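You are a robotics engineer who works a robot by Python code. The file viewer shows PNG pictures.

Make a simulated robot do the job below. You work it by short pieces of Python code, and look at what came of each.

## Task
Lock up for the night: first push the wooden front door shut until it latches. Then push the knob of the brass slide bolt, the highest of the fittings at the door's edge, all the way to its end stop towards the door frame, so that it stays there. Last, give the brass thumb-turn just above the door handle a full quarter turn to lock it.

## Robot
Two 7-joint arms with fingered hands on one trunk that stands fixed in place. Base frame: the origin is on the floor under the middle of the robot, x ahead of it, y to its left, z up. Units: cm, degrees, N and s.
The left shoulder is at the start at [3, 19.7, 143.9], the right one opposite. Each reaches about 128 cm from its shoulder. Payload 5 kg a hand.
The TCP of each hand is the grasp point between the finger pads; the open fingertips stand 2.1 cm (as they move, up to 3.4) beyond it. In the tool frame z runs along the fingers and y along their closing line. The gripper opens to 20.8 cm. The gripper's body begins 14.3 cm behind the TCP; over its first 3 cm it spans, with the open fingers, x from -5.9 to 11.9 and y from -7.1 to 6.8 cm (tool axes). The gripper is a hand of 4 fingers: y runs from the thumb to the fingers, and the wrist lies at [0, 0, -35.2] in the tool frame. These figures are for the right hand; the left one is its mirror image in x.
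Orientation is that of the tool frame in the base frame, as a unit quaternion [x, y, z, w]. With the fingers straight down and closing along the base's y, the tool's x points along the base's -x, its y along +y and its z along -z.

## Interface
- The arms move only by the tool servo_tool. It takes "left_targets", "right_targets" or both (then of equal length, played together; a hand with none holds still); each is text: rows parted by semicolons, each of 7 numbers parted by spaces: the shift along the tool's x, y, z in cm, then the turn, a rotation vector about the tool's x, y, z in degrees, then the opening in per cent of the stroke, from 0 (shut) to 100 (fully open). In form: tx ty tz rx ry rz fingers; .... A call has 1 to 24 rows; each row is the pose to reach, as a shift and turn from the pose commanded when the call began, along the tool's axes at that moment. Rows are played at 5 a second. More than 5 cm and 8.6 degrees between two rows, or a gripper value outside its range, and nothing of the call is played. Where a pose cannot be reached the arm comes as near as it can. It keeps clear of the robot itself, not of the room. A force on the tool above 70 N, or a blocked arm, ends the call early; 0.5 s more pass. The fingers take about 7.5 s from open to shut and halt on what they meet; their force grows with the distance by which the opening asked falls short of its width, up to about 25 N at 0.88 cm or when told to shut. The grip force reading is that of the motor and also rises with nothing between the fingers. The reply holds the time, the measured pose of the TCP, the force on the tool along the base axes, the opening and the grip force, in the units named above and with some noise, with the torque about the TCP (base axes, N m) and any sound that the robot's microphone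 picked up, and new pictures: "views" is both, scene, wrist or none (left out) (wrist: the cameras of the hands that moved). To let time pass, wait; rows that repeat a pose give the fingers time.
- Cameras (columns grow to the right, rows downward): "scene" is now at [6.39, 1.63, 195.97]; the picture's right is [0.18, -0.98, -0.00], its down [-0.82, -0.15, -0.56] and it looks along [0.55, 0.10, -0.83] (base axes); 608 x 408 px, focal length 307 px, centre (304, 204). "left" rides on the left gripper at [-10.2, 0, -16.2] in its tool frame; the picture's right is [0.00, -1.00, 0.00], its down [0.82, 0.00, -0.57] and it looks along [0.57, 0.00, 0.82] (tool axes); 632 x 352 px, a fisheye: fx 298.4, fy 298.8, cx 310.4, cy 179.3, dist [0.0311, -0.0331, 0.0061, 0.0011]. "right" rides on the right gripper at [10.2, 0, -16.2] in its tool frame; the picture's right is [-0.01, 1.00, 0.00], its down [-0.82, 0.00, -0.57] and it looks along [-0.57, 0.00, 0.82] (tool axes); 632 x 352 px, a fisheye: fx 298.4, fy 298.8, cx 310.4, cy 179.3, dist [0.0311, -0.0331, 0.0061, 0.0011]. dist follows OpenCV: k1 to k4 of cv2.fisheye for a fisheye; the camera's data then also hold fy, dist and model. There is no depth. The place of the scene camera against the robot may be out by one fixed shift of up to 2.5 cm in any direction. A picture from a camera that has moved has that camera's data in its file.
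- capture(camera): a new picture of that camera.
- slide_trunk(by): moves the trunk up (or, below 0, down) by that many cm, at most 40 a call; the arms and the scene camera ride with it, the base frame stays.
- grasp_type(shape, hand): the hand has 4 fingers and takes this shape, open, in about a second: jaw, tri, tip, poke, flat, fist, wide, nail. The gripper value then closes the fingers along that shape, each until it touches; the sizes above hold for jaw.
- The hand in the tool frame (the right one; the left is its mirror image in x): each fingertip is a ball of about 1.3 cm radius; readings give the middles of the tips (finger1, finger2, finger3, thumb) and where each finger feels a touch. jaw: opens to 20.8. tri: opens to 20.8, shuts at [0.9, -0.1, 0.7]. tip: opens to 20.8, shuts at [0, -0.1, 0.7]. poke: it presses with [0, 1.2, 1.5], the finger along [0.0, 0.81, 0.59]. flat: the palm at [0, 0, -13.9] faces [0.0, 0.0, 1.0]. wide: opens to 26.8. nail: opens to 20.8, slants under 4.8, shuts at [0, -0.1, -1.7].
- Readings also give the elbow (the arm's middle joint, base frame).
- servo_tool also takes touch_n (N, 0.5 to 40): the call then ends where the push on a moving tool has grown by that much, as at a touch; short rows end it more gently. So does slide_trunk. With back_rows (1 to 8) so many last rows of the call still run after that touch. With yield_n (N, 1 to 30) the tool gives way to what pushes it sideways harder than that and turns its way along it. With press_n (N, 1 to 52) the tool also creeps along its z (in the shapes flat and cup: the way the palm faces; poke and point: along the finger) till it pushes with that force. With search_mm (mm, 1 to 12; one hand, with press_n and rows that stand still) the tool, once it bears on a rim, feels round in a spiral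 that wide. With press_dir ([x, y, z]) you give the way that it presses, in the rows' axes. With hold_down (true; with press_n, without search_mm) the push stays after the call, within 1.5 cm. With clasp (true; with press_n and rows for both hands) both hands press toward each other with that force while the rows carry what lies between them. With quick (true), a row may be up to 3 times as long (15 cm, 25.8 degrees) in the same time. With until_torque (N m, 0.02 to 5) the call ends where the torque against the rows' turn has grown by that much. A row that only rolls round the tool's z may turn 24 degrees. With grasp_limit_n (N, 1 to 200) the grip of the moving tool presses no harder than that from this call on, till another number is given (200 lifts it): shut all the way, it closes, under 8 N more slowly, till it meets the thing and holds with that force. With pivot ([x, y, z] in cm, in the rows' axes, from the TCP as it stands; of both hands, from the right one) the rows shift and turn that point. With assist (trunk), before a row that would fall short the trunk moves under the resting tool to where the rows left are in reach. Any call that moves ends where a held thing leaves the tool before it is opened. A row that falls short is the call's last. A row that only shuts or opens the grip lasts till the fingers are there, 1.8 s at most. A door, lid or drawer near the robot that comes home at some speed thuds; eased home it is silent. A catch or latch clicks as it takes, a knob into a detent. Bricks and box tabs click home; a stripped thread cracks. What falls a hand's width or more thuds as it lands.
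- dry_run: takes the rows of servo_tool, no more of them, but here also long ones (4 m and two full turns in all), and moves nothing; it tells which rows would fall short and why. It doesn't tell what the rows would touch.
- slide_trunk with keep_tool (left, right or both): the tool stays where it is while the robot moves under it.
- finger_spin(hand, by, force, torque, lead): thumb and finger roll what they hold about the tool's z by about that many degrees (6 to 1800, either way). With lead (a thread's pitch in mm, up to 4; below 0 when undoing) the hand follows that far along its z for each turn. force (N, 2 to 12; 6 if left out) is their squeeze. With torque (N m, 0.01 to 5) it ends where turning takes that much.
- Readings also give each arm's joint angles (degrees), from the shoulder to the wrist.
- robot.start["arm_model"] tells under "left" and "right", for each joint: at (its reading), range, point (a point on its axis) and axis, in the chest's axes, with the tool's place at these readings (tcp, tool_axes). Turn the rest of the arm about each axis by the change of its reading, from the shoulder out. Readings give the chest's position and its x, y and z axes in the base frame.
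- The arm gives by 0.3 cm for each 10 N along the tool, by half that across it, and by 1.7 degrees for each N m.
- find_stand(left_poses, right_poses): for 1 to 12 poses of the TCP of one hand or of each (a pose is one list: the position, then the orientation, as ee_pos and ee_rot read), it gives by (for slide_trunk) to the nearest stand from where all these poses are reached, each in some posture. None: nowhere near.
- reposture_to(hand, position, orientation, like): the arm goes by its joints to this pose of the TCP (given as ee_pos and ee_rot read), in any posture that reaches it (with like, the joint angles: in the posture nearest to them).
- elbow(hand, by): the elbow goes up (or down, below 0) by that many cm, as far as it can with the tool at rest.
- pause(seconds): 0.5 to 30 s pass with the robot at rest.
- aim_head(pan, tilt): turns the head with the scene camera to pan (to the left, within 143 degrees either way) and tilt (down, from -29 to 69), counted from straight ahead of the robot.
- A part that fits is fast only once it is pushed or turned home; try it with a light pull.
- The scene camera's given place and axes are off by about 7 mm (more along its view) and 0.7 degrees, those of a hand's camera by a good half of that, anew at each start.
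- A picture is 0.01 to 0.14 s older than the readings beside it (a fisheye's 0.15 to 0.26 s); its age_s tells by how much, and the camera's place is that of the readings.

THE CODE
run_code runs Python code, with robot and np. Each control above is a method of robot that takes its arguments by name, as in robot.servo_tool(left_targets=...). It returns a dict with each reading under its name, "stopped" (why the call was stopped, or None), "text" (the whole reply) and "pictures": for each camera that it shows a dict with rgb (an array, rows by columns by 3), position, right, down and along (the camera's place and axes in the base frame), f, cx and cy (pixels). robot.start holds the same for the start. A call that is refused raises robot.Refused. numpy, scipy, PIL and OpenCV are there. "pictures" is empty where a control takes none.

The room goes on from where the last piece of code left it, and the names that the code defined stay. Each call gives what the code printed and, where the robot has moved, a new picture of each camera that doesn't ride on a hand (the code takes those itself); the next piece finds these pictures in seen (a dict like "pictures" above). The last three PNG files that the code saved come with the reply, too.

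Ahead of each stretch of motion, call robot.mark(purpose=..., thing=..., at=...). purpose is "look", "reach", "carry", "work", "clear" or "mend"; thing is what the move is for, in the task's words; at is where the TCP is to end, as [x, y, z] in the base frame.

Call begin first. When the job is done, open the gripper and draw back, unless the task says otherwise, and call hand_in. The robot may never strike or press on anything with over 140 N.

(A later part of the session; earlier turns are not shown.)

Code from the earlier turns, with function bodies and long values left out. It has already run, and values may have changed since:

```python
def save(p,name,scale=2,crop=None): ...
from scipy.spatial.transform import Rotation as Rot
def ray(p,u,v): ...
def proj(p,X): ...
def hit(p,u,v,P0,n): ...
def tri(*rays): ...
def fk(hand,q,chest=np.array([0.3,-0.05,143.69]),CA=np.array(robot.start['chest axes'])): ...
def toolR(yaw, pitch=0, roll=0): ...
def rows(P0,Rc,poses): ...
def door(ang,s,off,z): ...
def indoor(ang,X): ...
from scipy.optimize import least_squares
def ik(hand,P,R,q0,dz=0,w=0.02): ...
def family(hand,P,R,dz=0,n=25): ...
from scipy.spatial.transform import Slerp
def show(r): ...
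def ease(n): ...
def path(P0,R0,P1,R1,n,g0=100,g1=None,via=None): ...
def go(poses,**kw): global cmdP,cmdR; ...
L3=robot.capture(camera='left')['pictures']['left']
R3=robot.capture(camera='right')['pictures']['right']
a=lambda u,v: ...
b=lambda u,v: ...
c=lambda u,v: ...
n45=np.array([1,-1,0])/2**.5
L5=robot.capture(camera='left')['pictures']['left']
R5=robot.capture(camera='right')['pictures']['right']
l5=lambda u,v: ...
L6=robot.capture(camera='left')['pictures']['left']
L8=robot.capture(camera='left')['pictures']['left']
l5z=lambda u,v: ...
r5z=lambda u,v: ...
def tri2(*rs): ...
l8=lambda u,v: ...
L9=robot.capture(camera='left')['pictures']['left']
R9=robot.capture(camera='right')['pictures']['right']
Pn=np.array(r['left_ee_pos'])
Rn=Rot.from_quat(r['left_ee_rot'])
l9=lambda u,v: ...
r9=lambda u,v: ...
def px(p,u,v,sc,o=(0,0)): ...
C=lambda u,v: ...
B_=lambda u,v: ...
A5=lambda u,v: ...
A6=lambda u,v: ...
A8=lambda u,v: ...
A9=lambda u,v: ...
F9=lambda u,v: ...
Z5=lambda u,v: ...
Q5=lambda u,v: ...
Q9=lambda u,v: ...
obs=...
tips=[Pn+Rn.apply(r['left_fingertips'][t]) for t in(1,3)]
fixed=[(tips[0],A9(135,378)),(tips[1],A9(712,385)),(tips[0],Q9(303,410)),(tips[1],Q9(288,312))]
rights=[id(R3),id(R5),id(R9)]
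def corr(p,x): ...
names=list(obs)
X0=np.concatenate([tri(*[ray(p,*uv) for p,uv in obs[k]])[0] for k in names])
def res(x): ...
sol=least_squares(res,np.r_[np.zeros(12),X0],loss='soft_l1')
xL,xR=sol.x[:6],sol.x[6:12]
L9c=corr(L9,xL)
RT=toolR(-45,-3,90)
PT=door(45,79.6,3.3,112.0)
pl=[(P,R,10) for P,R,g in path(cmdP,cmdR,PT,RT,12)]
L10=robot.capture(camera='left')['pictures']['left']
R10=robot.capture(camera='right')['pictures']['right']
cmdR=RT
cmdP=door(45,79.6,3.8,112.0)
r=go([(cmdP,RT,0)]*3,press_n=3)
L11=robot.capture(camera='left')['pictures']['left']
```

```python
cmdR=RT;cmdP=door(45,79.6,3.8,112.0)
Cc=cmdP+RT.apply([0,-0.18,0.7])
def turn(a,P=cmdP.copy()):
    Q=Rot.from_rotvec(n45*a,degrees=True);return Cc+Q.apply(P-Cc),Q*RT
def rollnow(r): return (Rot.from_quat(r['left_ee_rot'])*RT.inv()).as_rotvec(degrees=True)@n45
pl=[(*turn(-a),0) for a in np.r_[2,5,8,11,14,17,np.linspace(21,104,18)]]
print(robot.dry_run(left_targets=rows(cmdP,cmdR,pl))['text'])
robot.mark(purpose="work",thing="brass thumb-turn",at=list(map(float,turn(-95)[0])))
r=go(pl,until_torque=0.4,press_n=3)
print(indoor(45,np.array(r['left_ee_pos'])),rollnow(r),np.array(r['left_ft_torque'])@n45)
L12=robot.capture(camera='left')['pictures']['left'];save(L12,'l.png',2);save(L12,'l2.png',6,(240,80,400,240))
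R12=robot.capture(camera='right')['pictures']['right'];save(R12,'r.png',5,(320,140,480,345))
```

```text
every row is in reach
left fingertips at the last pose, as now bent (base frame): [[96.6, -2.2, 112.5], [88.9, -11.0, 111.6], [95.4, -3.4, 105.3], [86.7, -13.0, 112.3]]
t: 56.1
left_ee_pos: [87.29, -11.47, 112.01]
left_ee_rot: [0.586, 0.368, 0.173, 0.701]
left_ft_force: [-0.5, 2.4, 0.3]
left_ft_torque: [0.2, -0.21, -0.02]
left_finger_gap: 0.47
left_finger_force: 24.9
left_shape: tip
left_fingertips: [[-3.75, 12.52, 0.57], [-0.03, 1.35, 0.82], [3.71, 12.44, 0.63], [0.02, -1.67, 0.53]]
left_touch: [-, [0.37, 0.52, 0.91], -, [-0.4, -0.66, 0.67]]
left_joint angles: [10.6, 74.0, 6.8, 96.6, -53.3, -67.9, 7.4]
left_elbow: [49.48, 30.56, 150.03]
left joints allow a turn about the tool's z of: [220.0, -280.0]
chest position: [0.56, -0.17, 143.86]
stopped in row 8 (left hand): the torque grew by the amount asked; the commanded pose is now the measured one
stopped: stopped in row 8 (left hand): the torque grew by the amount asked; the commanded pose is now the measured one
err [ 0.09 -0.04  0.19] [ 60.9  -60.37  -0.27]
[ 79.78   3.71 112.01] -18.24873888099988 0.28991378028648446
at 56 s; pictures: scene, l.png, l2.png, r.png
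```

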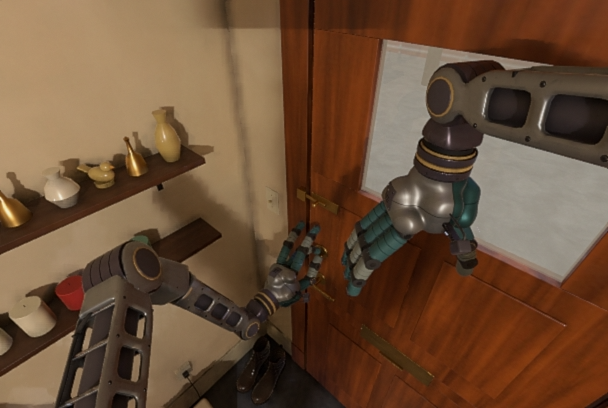

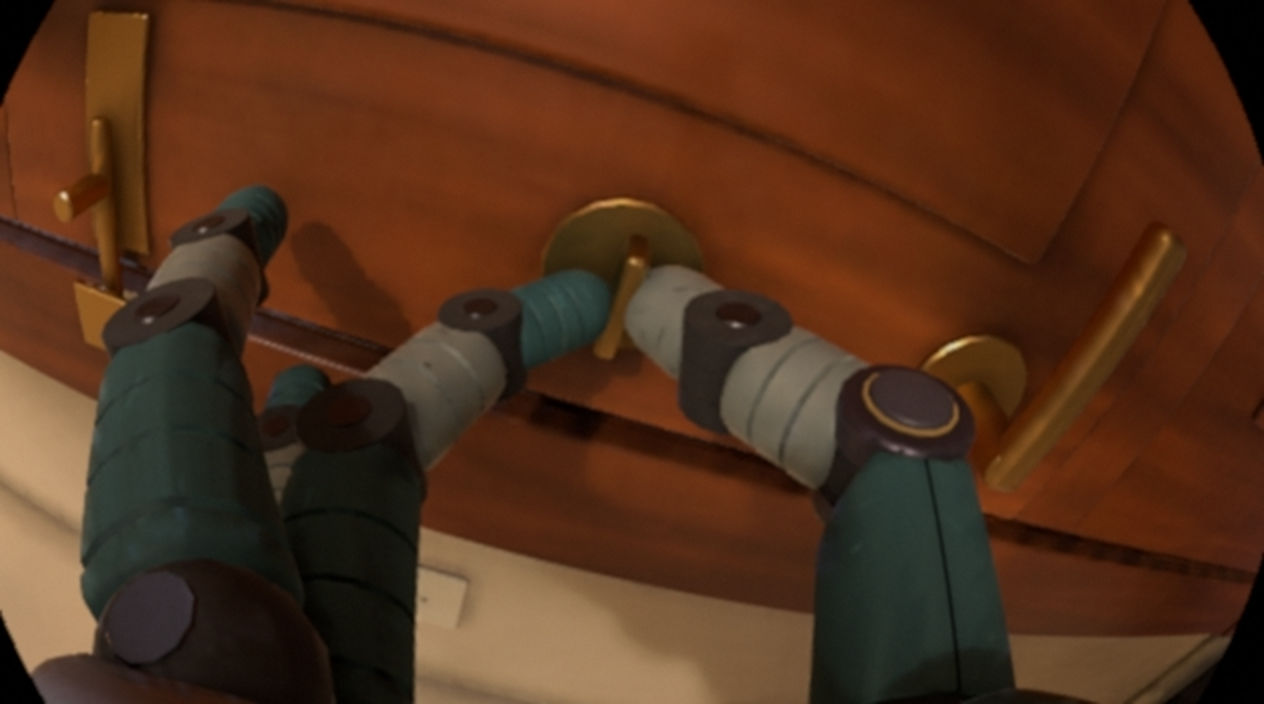

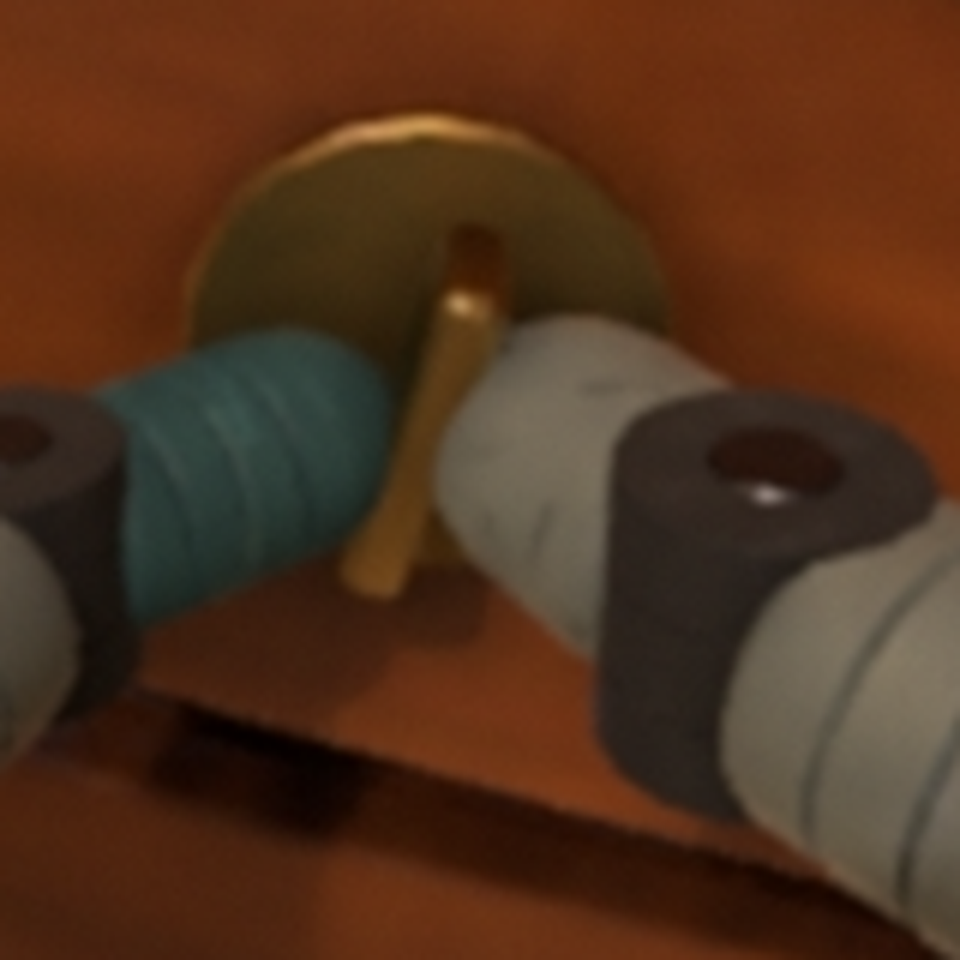

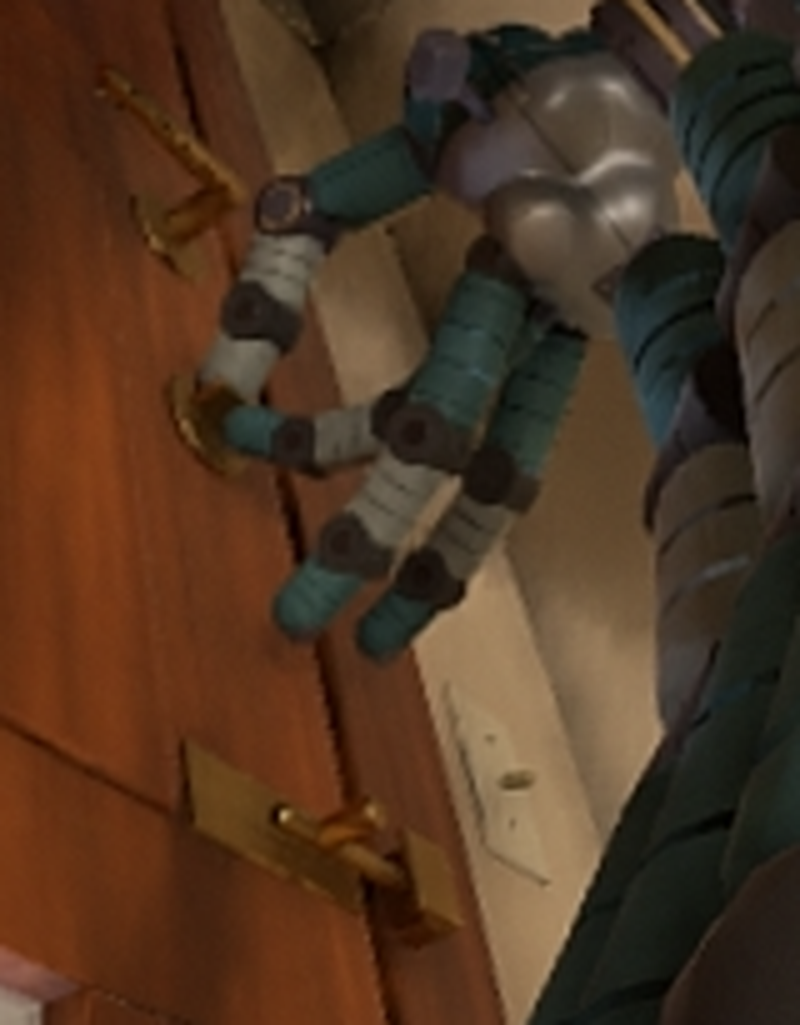

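```python
print('handle',indoor(45,hit(L9c,962/2,257/2,door(45,0,1.3,0),n45)))
cmdP=np.array(r['left_ee_pos']);cmdR=Rot.from_quat(r['left_ee_rot'])
pl=[(*turn(a),0) for a in np.r_[-14,-8,-2,4,9,14,19,24,np.linspace(29.5,112,16)]]
print(robot.dry_run(left_targets=rows(cmdP,cmdR,pl))['text'])
robot.mark(purpose="work",thing="brass thumb-turn",at=list(map(float,turn(100)[0])))
r=go(pl,until_torque=0.68,press_n=3)
print(indoor(45,np.array(r['left_ee_pos'])),rollnow(r),np.array(r['left_ft_torque'])@n45)
L13=robot.capture(camera='left')['pictures']['left'];save(L13,'l.png',2);save(L13,'l2.png',6,(240,80,400,240))
R13=robot.capture(camera='right')['pictures']['right'];save(R13,'r.png',5,(320,140,480,345))
```

```text
handle [79.52  1.3  96.13]
every row is in reach
left fingertips at the last pose, as now bent (base frame): [[79.8, -18.8, 103.8], [86.6, -13.0, 111.3], [77.8, -20.7, 110.7], [88.5, -10.9, 112.4]]
t: 61.3
left_ee_pos: [87.25, -11.61, 111.93]
left_ee_rot: [0.589, -0.401, 0.682, 0.164]
left_ft_force: [-0.5, 5.2, 3.6]
left_ft_torque: [-0.39, 0.32, 0.05]
left_finger_gap: 0.46
left_finger_force: 25.0
left_shape: tip
left_fingertips: [[-3.75, 12.52, 0.57], [-0.03, 1.35, 0.82], [3.71, 12.44, 0.63], [0.02, -1.67, 0.53]]
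left_touch: [-, [-0.32, 0.49, 0.73], -, [0.38, -0.79, 0.78]]
left_joint angles: [-11.5, 74.4, -21.3, 96.3, -43.3, -80.5, -102.1]
left_elbow: [49.67, 15.29, 155.55]
left joints allow a turn about the tool's z of: [90.0, -360.0]
chest position: [0.52, -0.18, 143.86]
stopped: None
err [0.25 0.01 0.13] [-1.    0.77  0.04]
[ 79.65   3.63 111.93] 110.7444928115457 -0.5020458146424487
at 61 s; pictures: scene, l.png, l2.png, r.png
```

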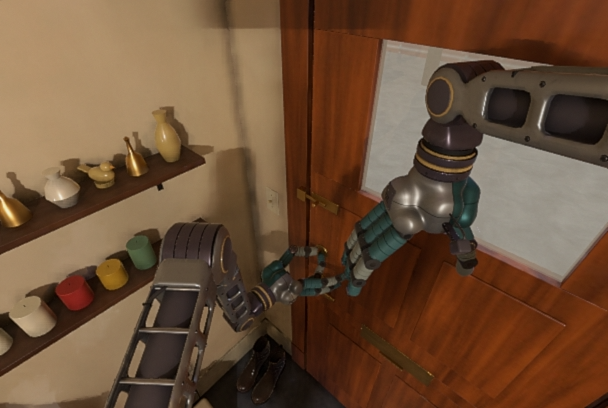

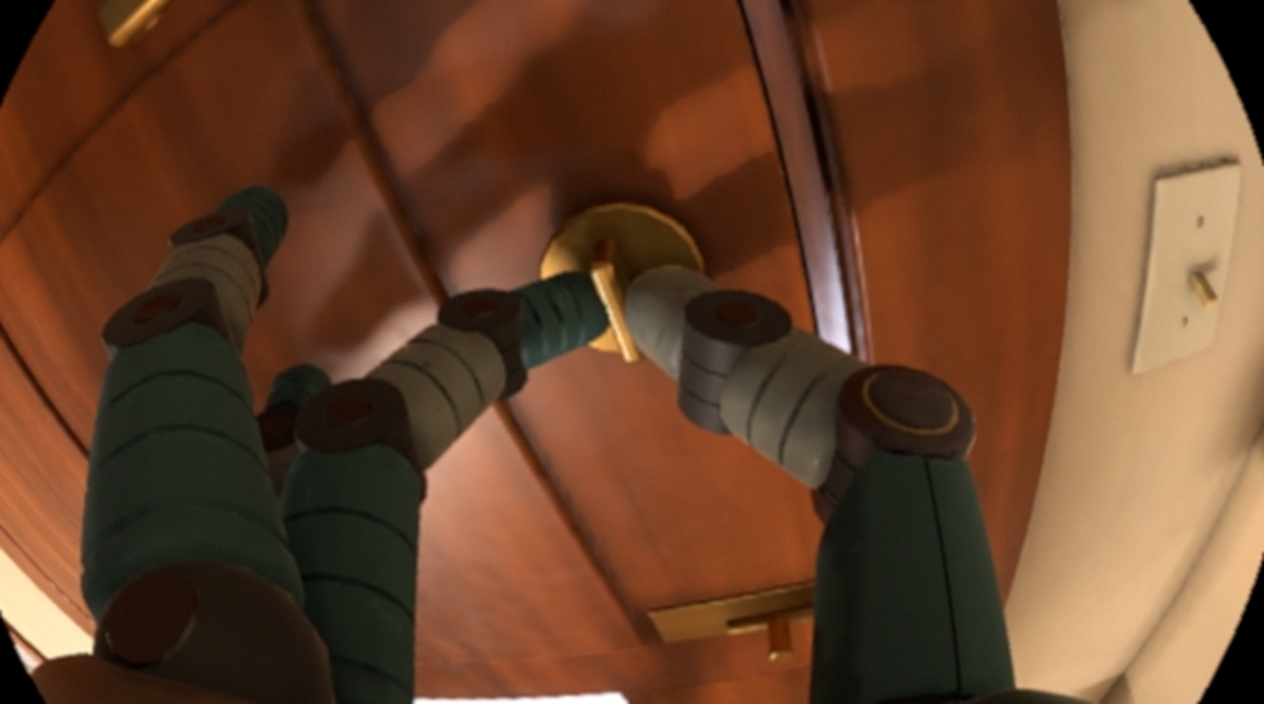

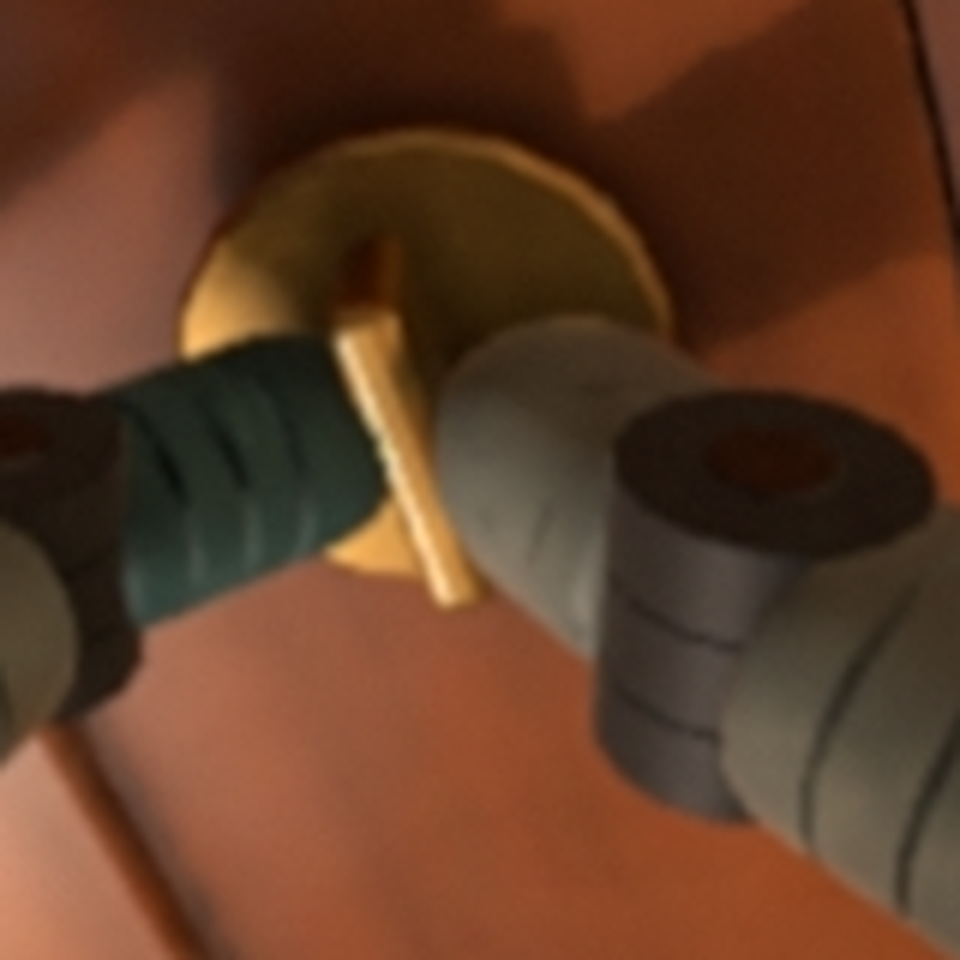

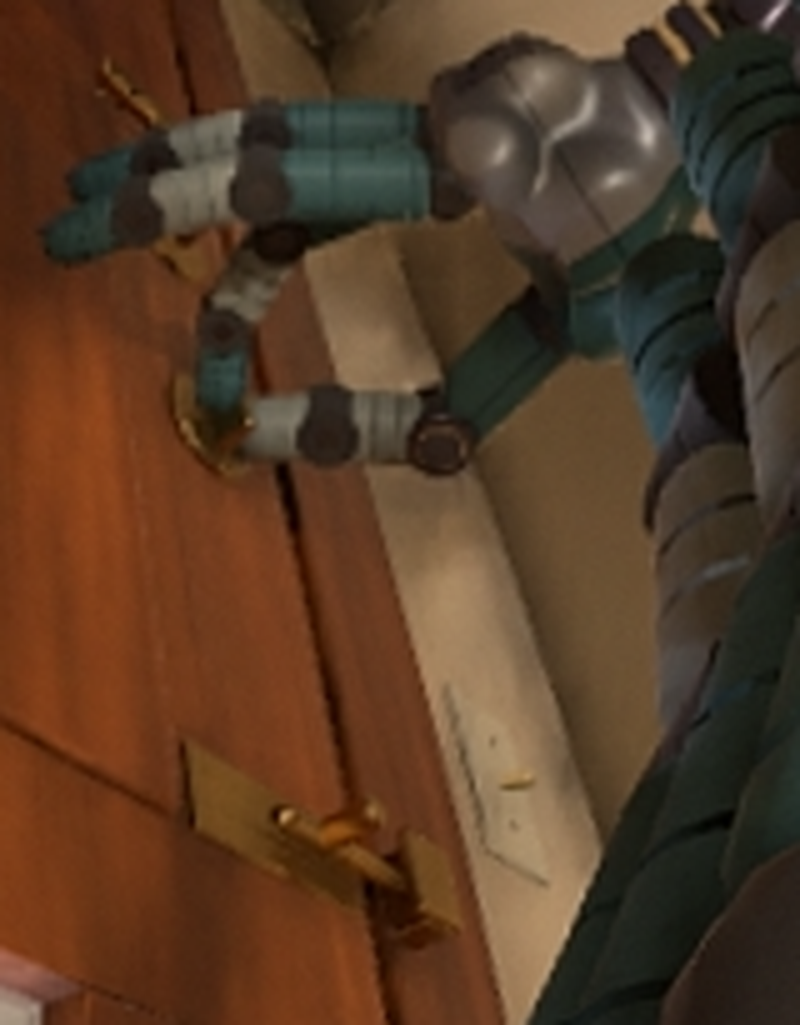

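```python
def ang(p,A,B,sc=6,o=(240,80),off=3.46):
    q=corr(p,xL);X=[indoor(45,hit(q,*px(p,*w,sc,o)[1],door(45,0,off,0),n45)) for w in(A,B)]
    d=X[1]-X[0];return X,np.degrees(np.arctan2(d[2],d[0]))
print('start',ang(L10,(408,290),(405,595)))
print('after ccw',ang(L12,(472,298),(368,594)))
print('now',ang(L13,(364,316),(462,602)))
print('door edge',ang(L13,(742,5),(816,325),2,(0,0),1.0))
print('panel edge',ang(L13,(310,10),(640,630),2,(0,0),1.0))
```

```text
start ([array([ 77.8 ,   3.46, 111.94]), array([ 81.67,   3.46, 111.97])], np.float64(0.49995804371087943))
after ccw ([array([ 77.8 ,   3.46, 112.04]), array([ 81.74,   3.46, 111.92])], np.float64(-1.7044124354473114))
now ([array([ 79.68,   3.46, 110.35]), array([ 79.41,   3.46, 114.16])], np.float64(94.05910842863598))
door edge ([array([ 86.46,   1.  , 104.27]), array([ 86.07,   1.  , 116.42])], np.float64(91.83445620205165))
panel edge ([array([73.28,  1.  , 98.57]), array([ 71.97,   1.  , 135.88])], np.float64(92.01854776316485))
at 61 s; pictures: none, as the robot has not moved
```

```python
Pend=door(45,79.6,17,115);Rend=toolR(-45,6,180)
robot.mark(purpose="clear",thing="brass thumb-turn",at=list(map(float,Pend)))
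P1=cmdP-n45*0.2;P2=cmdP-n45*4
pl=[(cmdP,cmdR,12),(cmdP-n45*0.5,cmdR,16),(cmdP-n45*1.5,cmdR,20),(cmdP-n45*2.7,cmdR,24),(P2,cmdR,28)]
sl=Slerp([0,1],Rot.concatenate([cmdR,Rend]))
for i in range(1,17):
    s=np.sin(i/16*np.pi/2);pl.append((P2+(Pend-P2)*s,sl(min(s,1)),100))
d=robot.dry_run(left_targets=rows(cmdP,cmdR,pl))['text'];print(d)
if d.startswith('every'):
    r=go(pl)
    L14=robot.capture(camera='left')['pictures']['left'];save(L14,'l.png',2)
    R14=robot.capture(camera='right')['pictures']['right'];save(R14,'r.png',5,(320,140,480,345))
```

```text
every row is in reach
left fingertips at the last pose, as now bent (base frame): [[69.1, -11.2, 111.0], [77.2, -3.9, 114.8], [69.5, -11.9, 118.3], [79.2, -1.5, 114.9]]
t: 67.2
left_ee_pos: [77.62, -2.39, 114.93]
left_ee_rot: [0.684, -0.289, 0.621, 0.25]
left_ft_force: [-0.7, -0.6, -0.7]
left_ft_torque: [-0.01, 0.05, -0.01]
left_finger_gap: 20.81
left_finger_force: 0.0
left_shape: tip
left_fingertips: [[-3.66, 16.42, -1.84], [-0.02, 11.77, 0.77], [3.69, 16.34, -1.9], [0.03, -12.04, 0.59]]
left_joint angles: [-6.9, 62.2, -22.0, 116.9, -48.6, -82.7, -90.4]
left_elbow: [47.09, 22.26, 162.9]
left joints allow a turn about the tool's z of: [110.0, -360.0]
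chest position: [0.52, -0.17, 143.86]
stopped: None
err [-0.14 -0.2  -0.07] [ 0.64 -0.74  0.07]
at 67 s; pictures: scene, l.png, r.png
```

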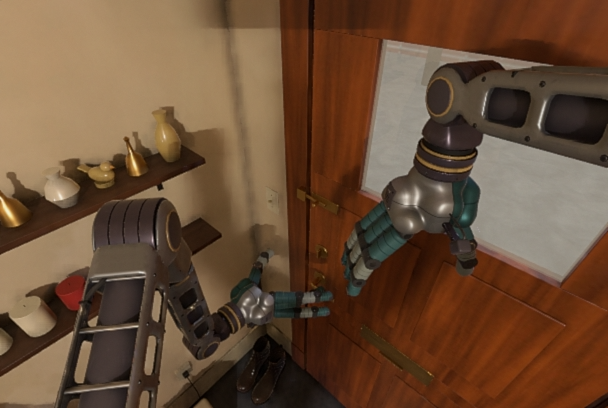

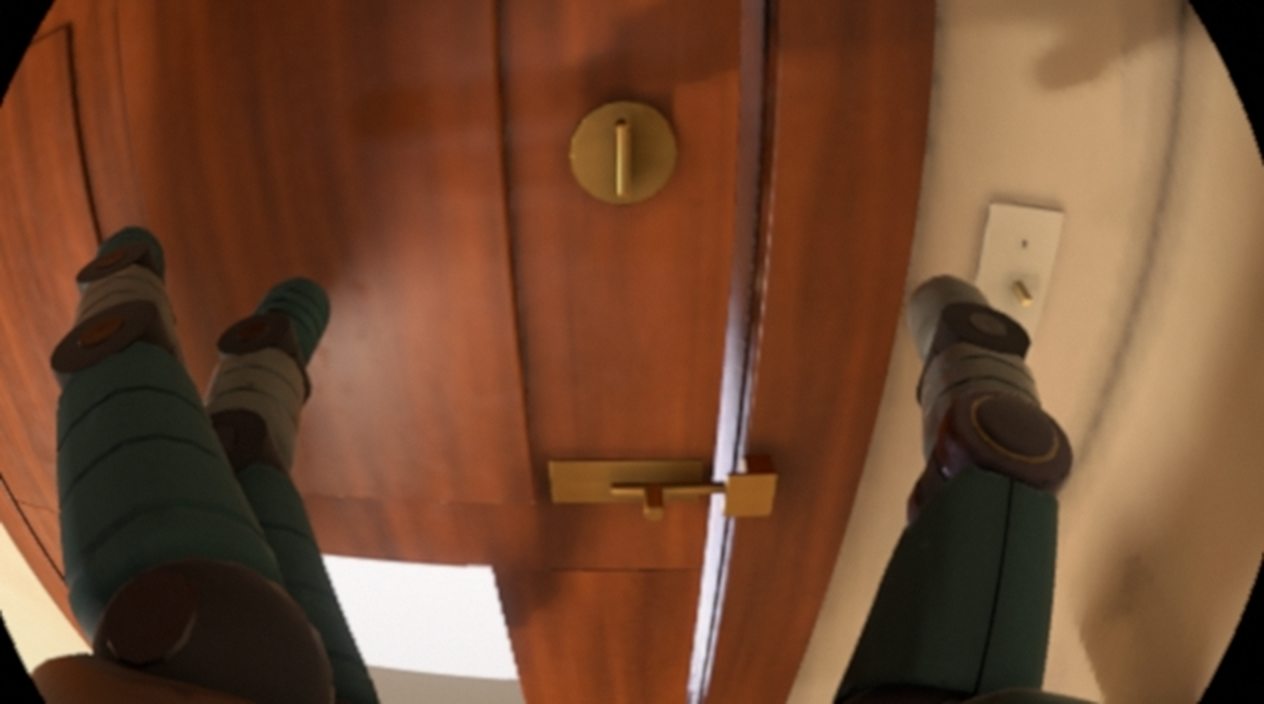

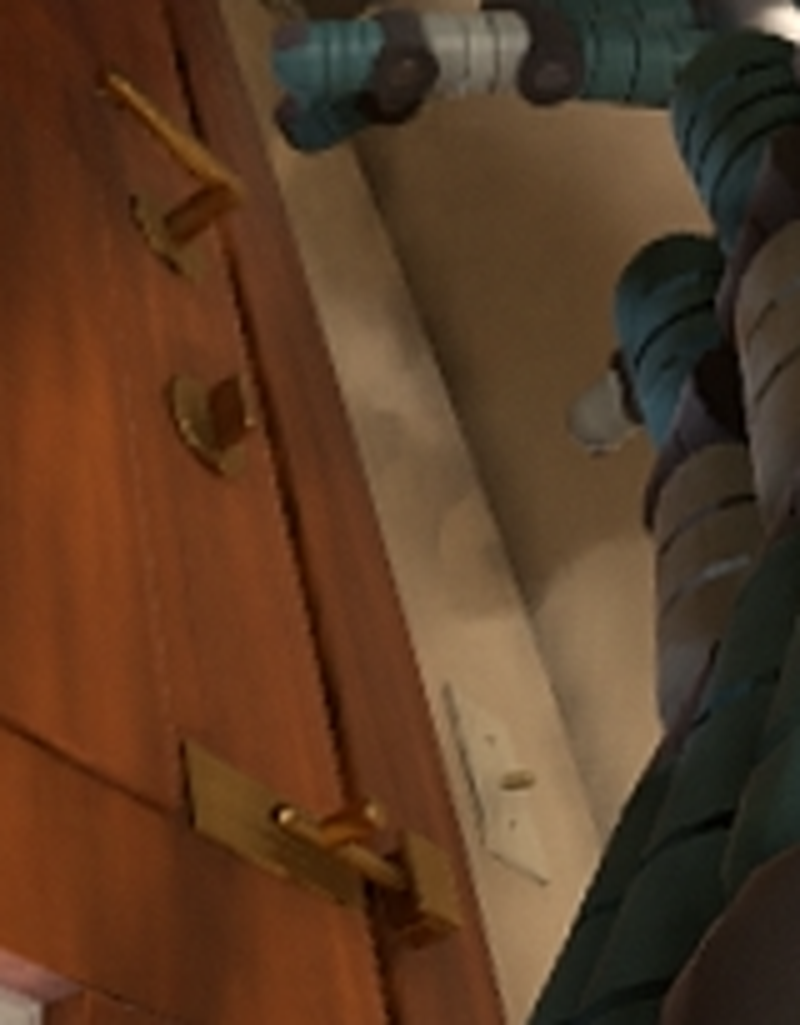

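```python
print('blade',ang(L14,(622,126),(622,194),2,(0,0)))
q=corr(L14,xL)
k=indoor(45,hit(q,654/2-.5,513/2-.5,door(45,0,4.4,0),n45));e=indoor(45,hit(q,549/2-.5,461/2-.5,door(45,0,1.15,0),n45))
print('knob',k,'plate end',e,'travel',k[0]-e[0]-(78.27-74.25))
```

```text
blade ([array([ 79.56,   3.46, 110.37]), array([ 79.52,   3.46, 114.  ])], np.float64(90.59809832401086))
knob [ 81.51   4.4  135.63] plate end [ 74.07   1.15 133.55] travel 3.424113005734995
at 67 s; pictures: none, as the robot has not moved
```

Request:
hand_in()

```text
Handed in.
```

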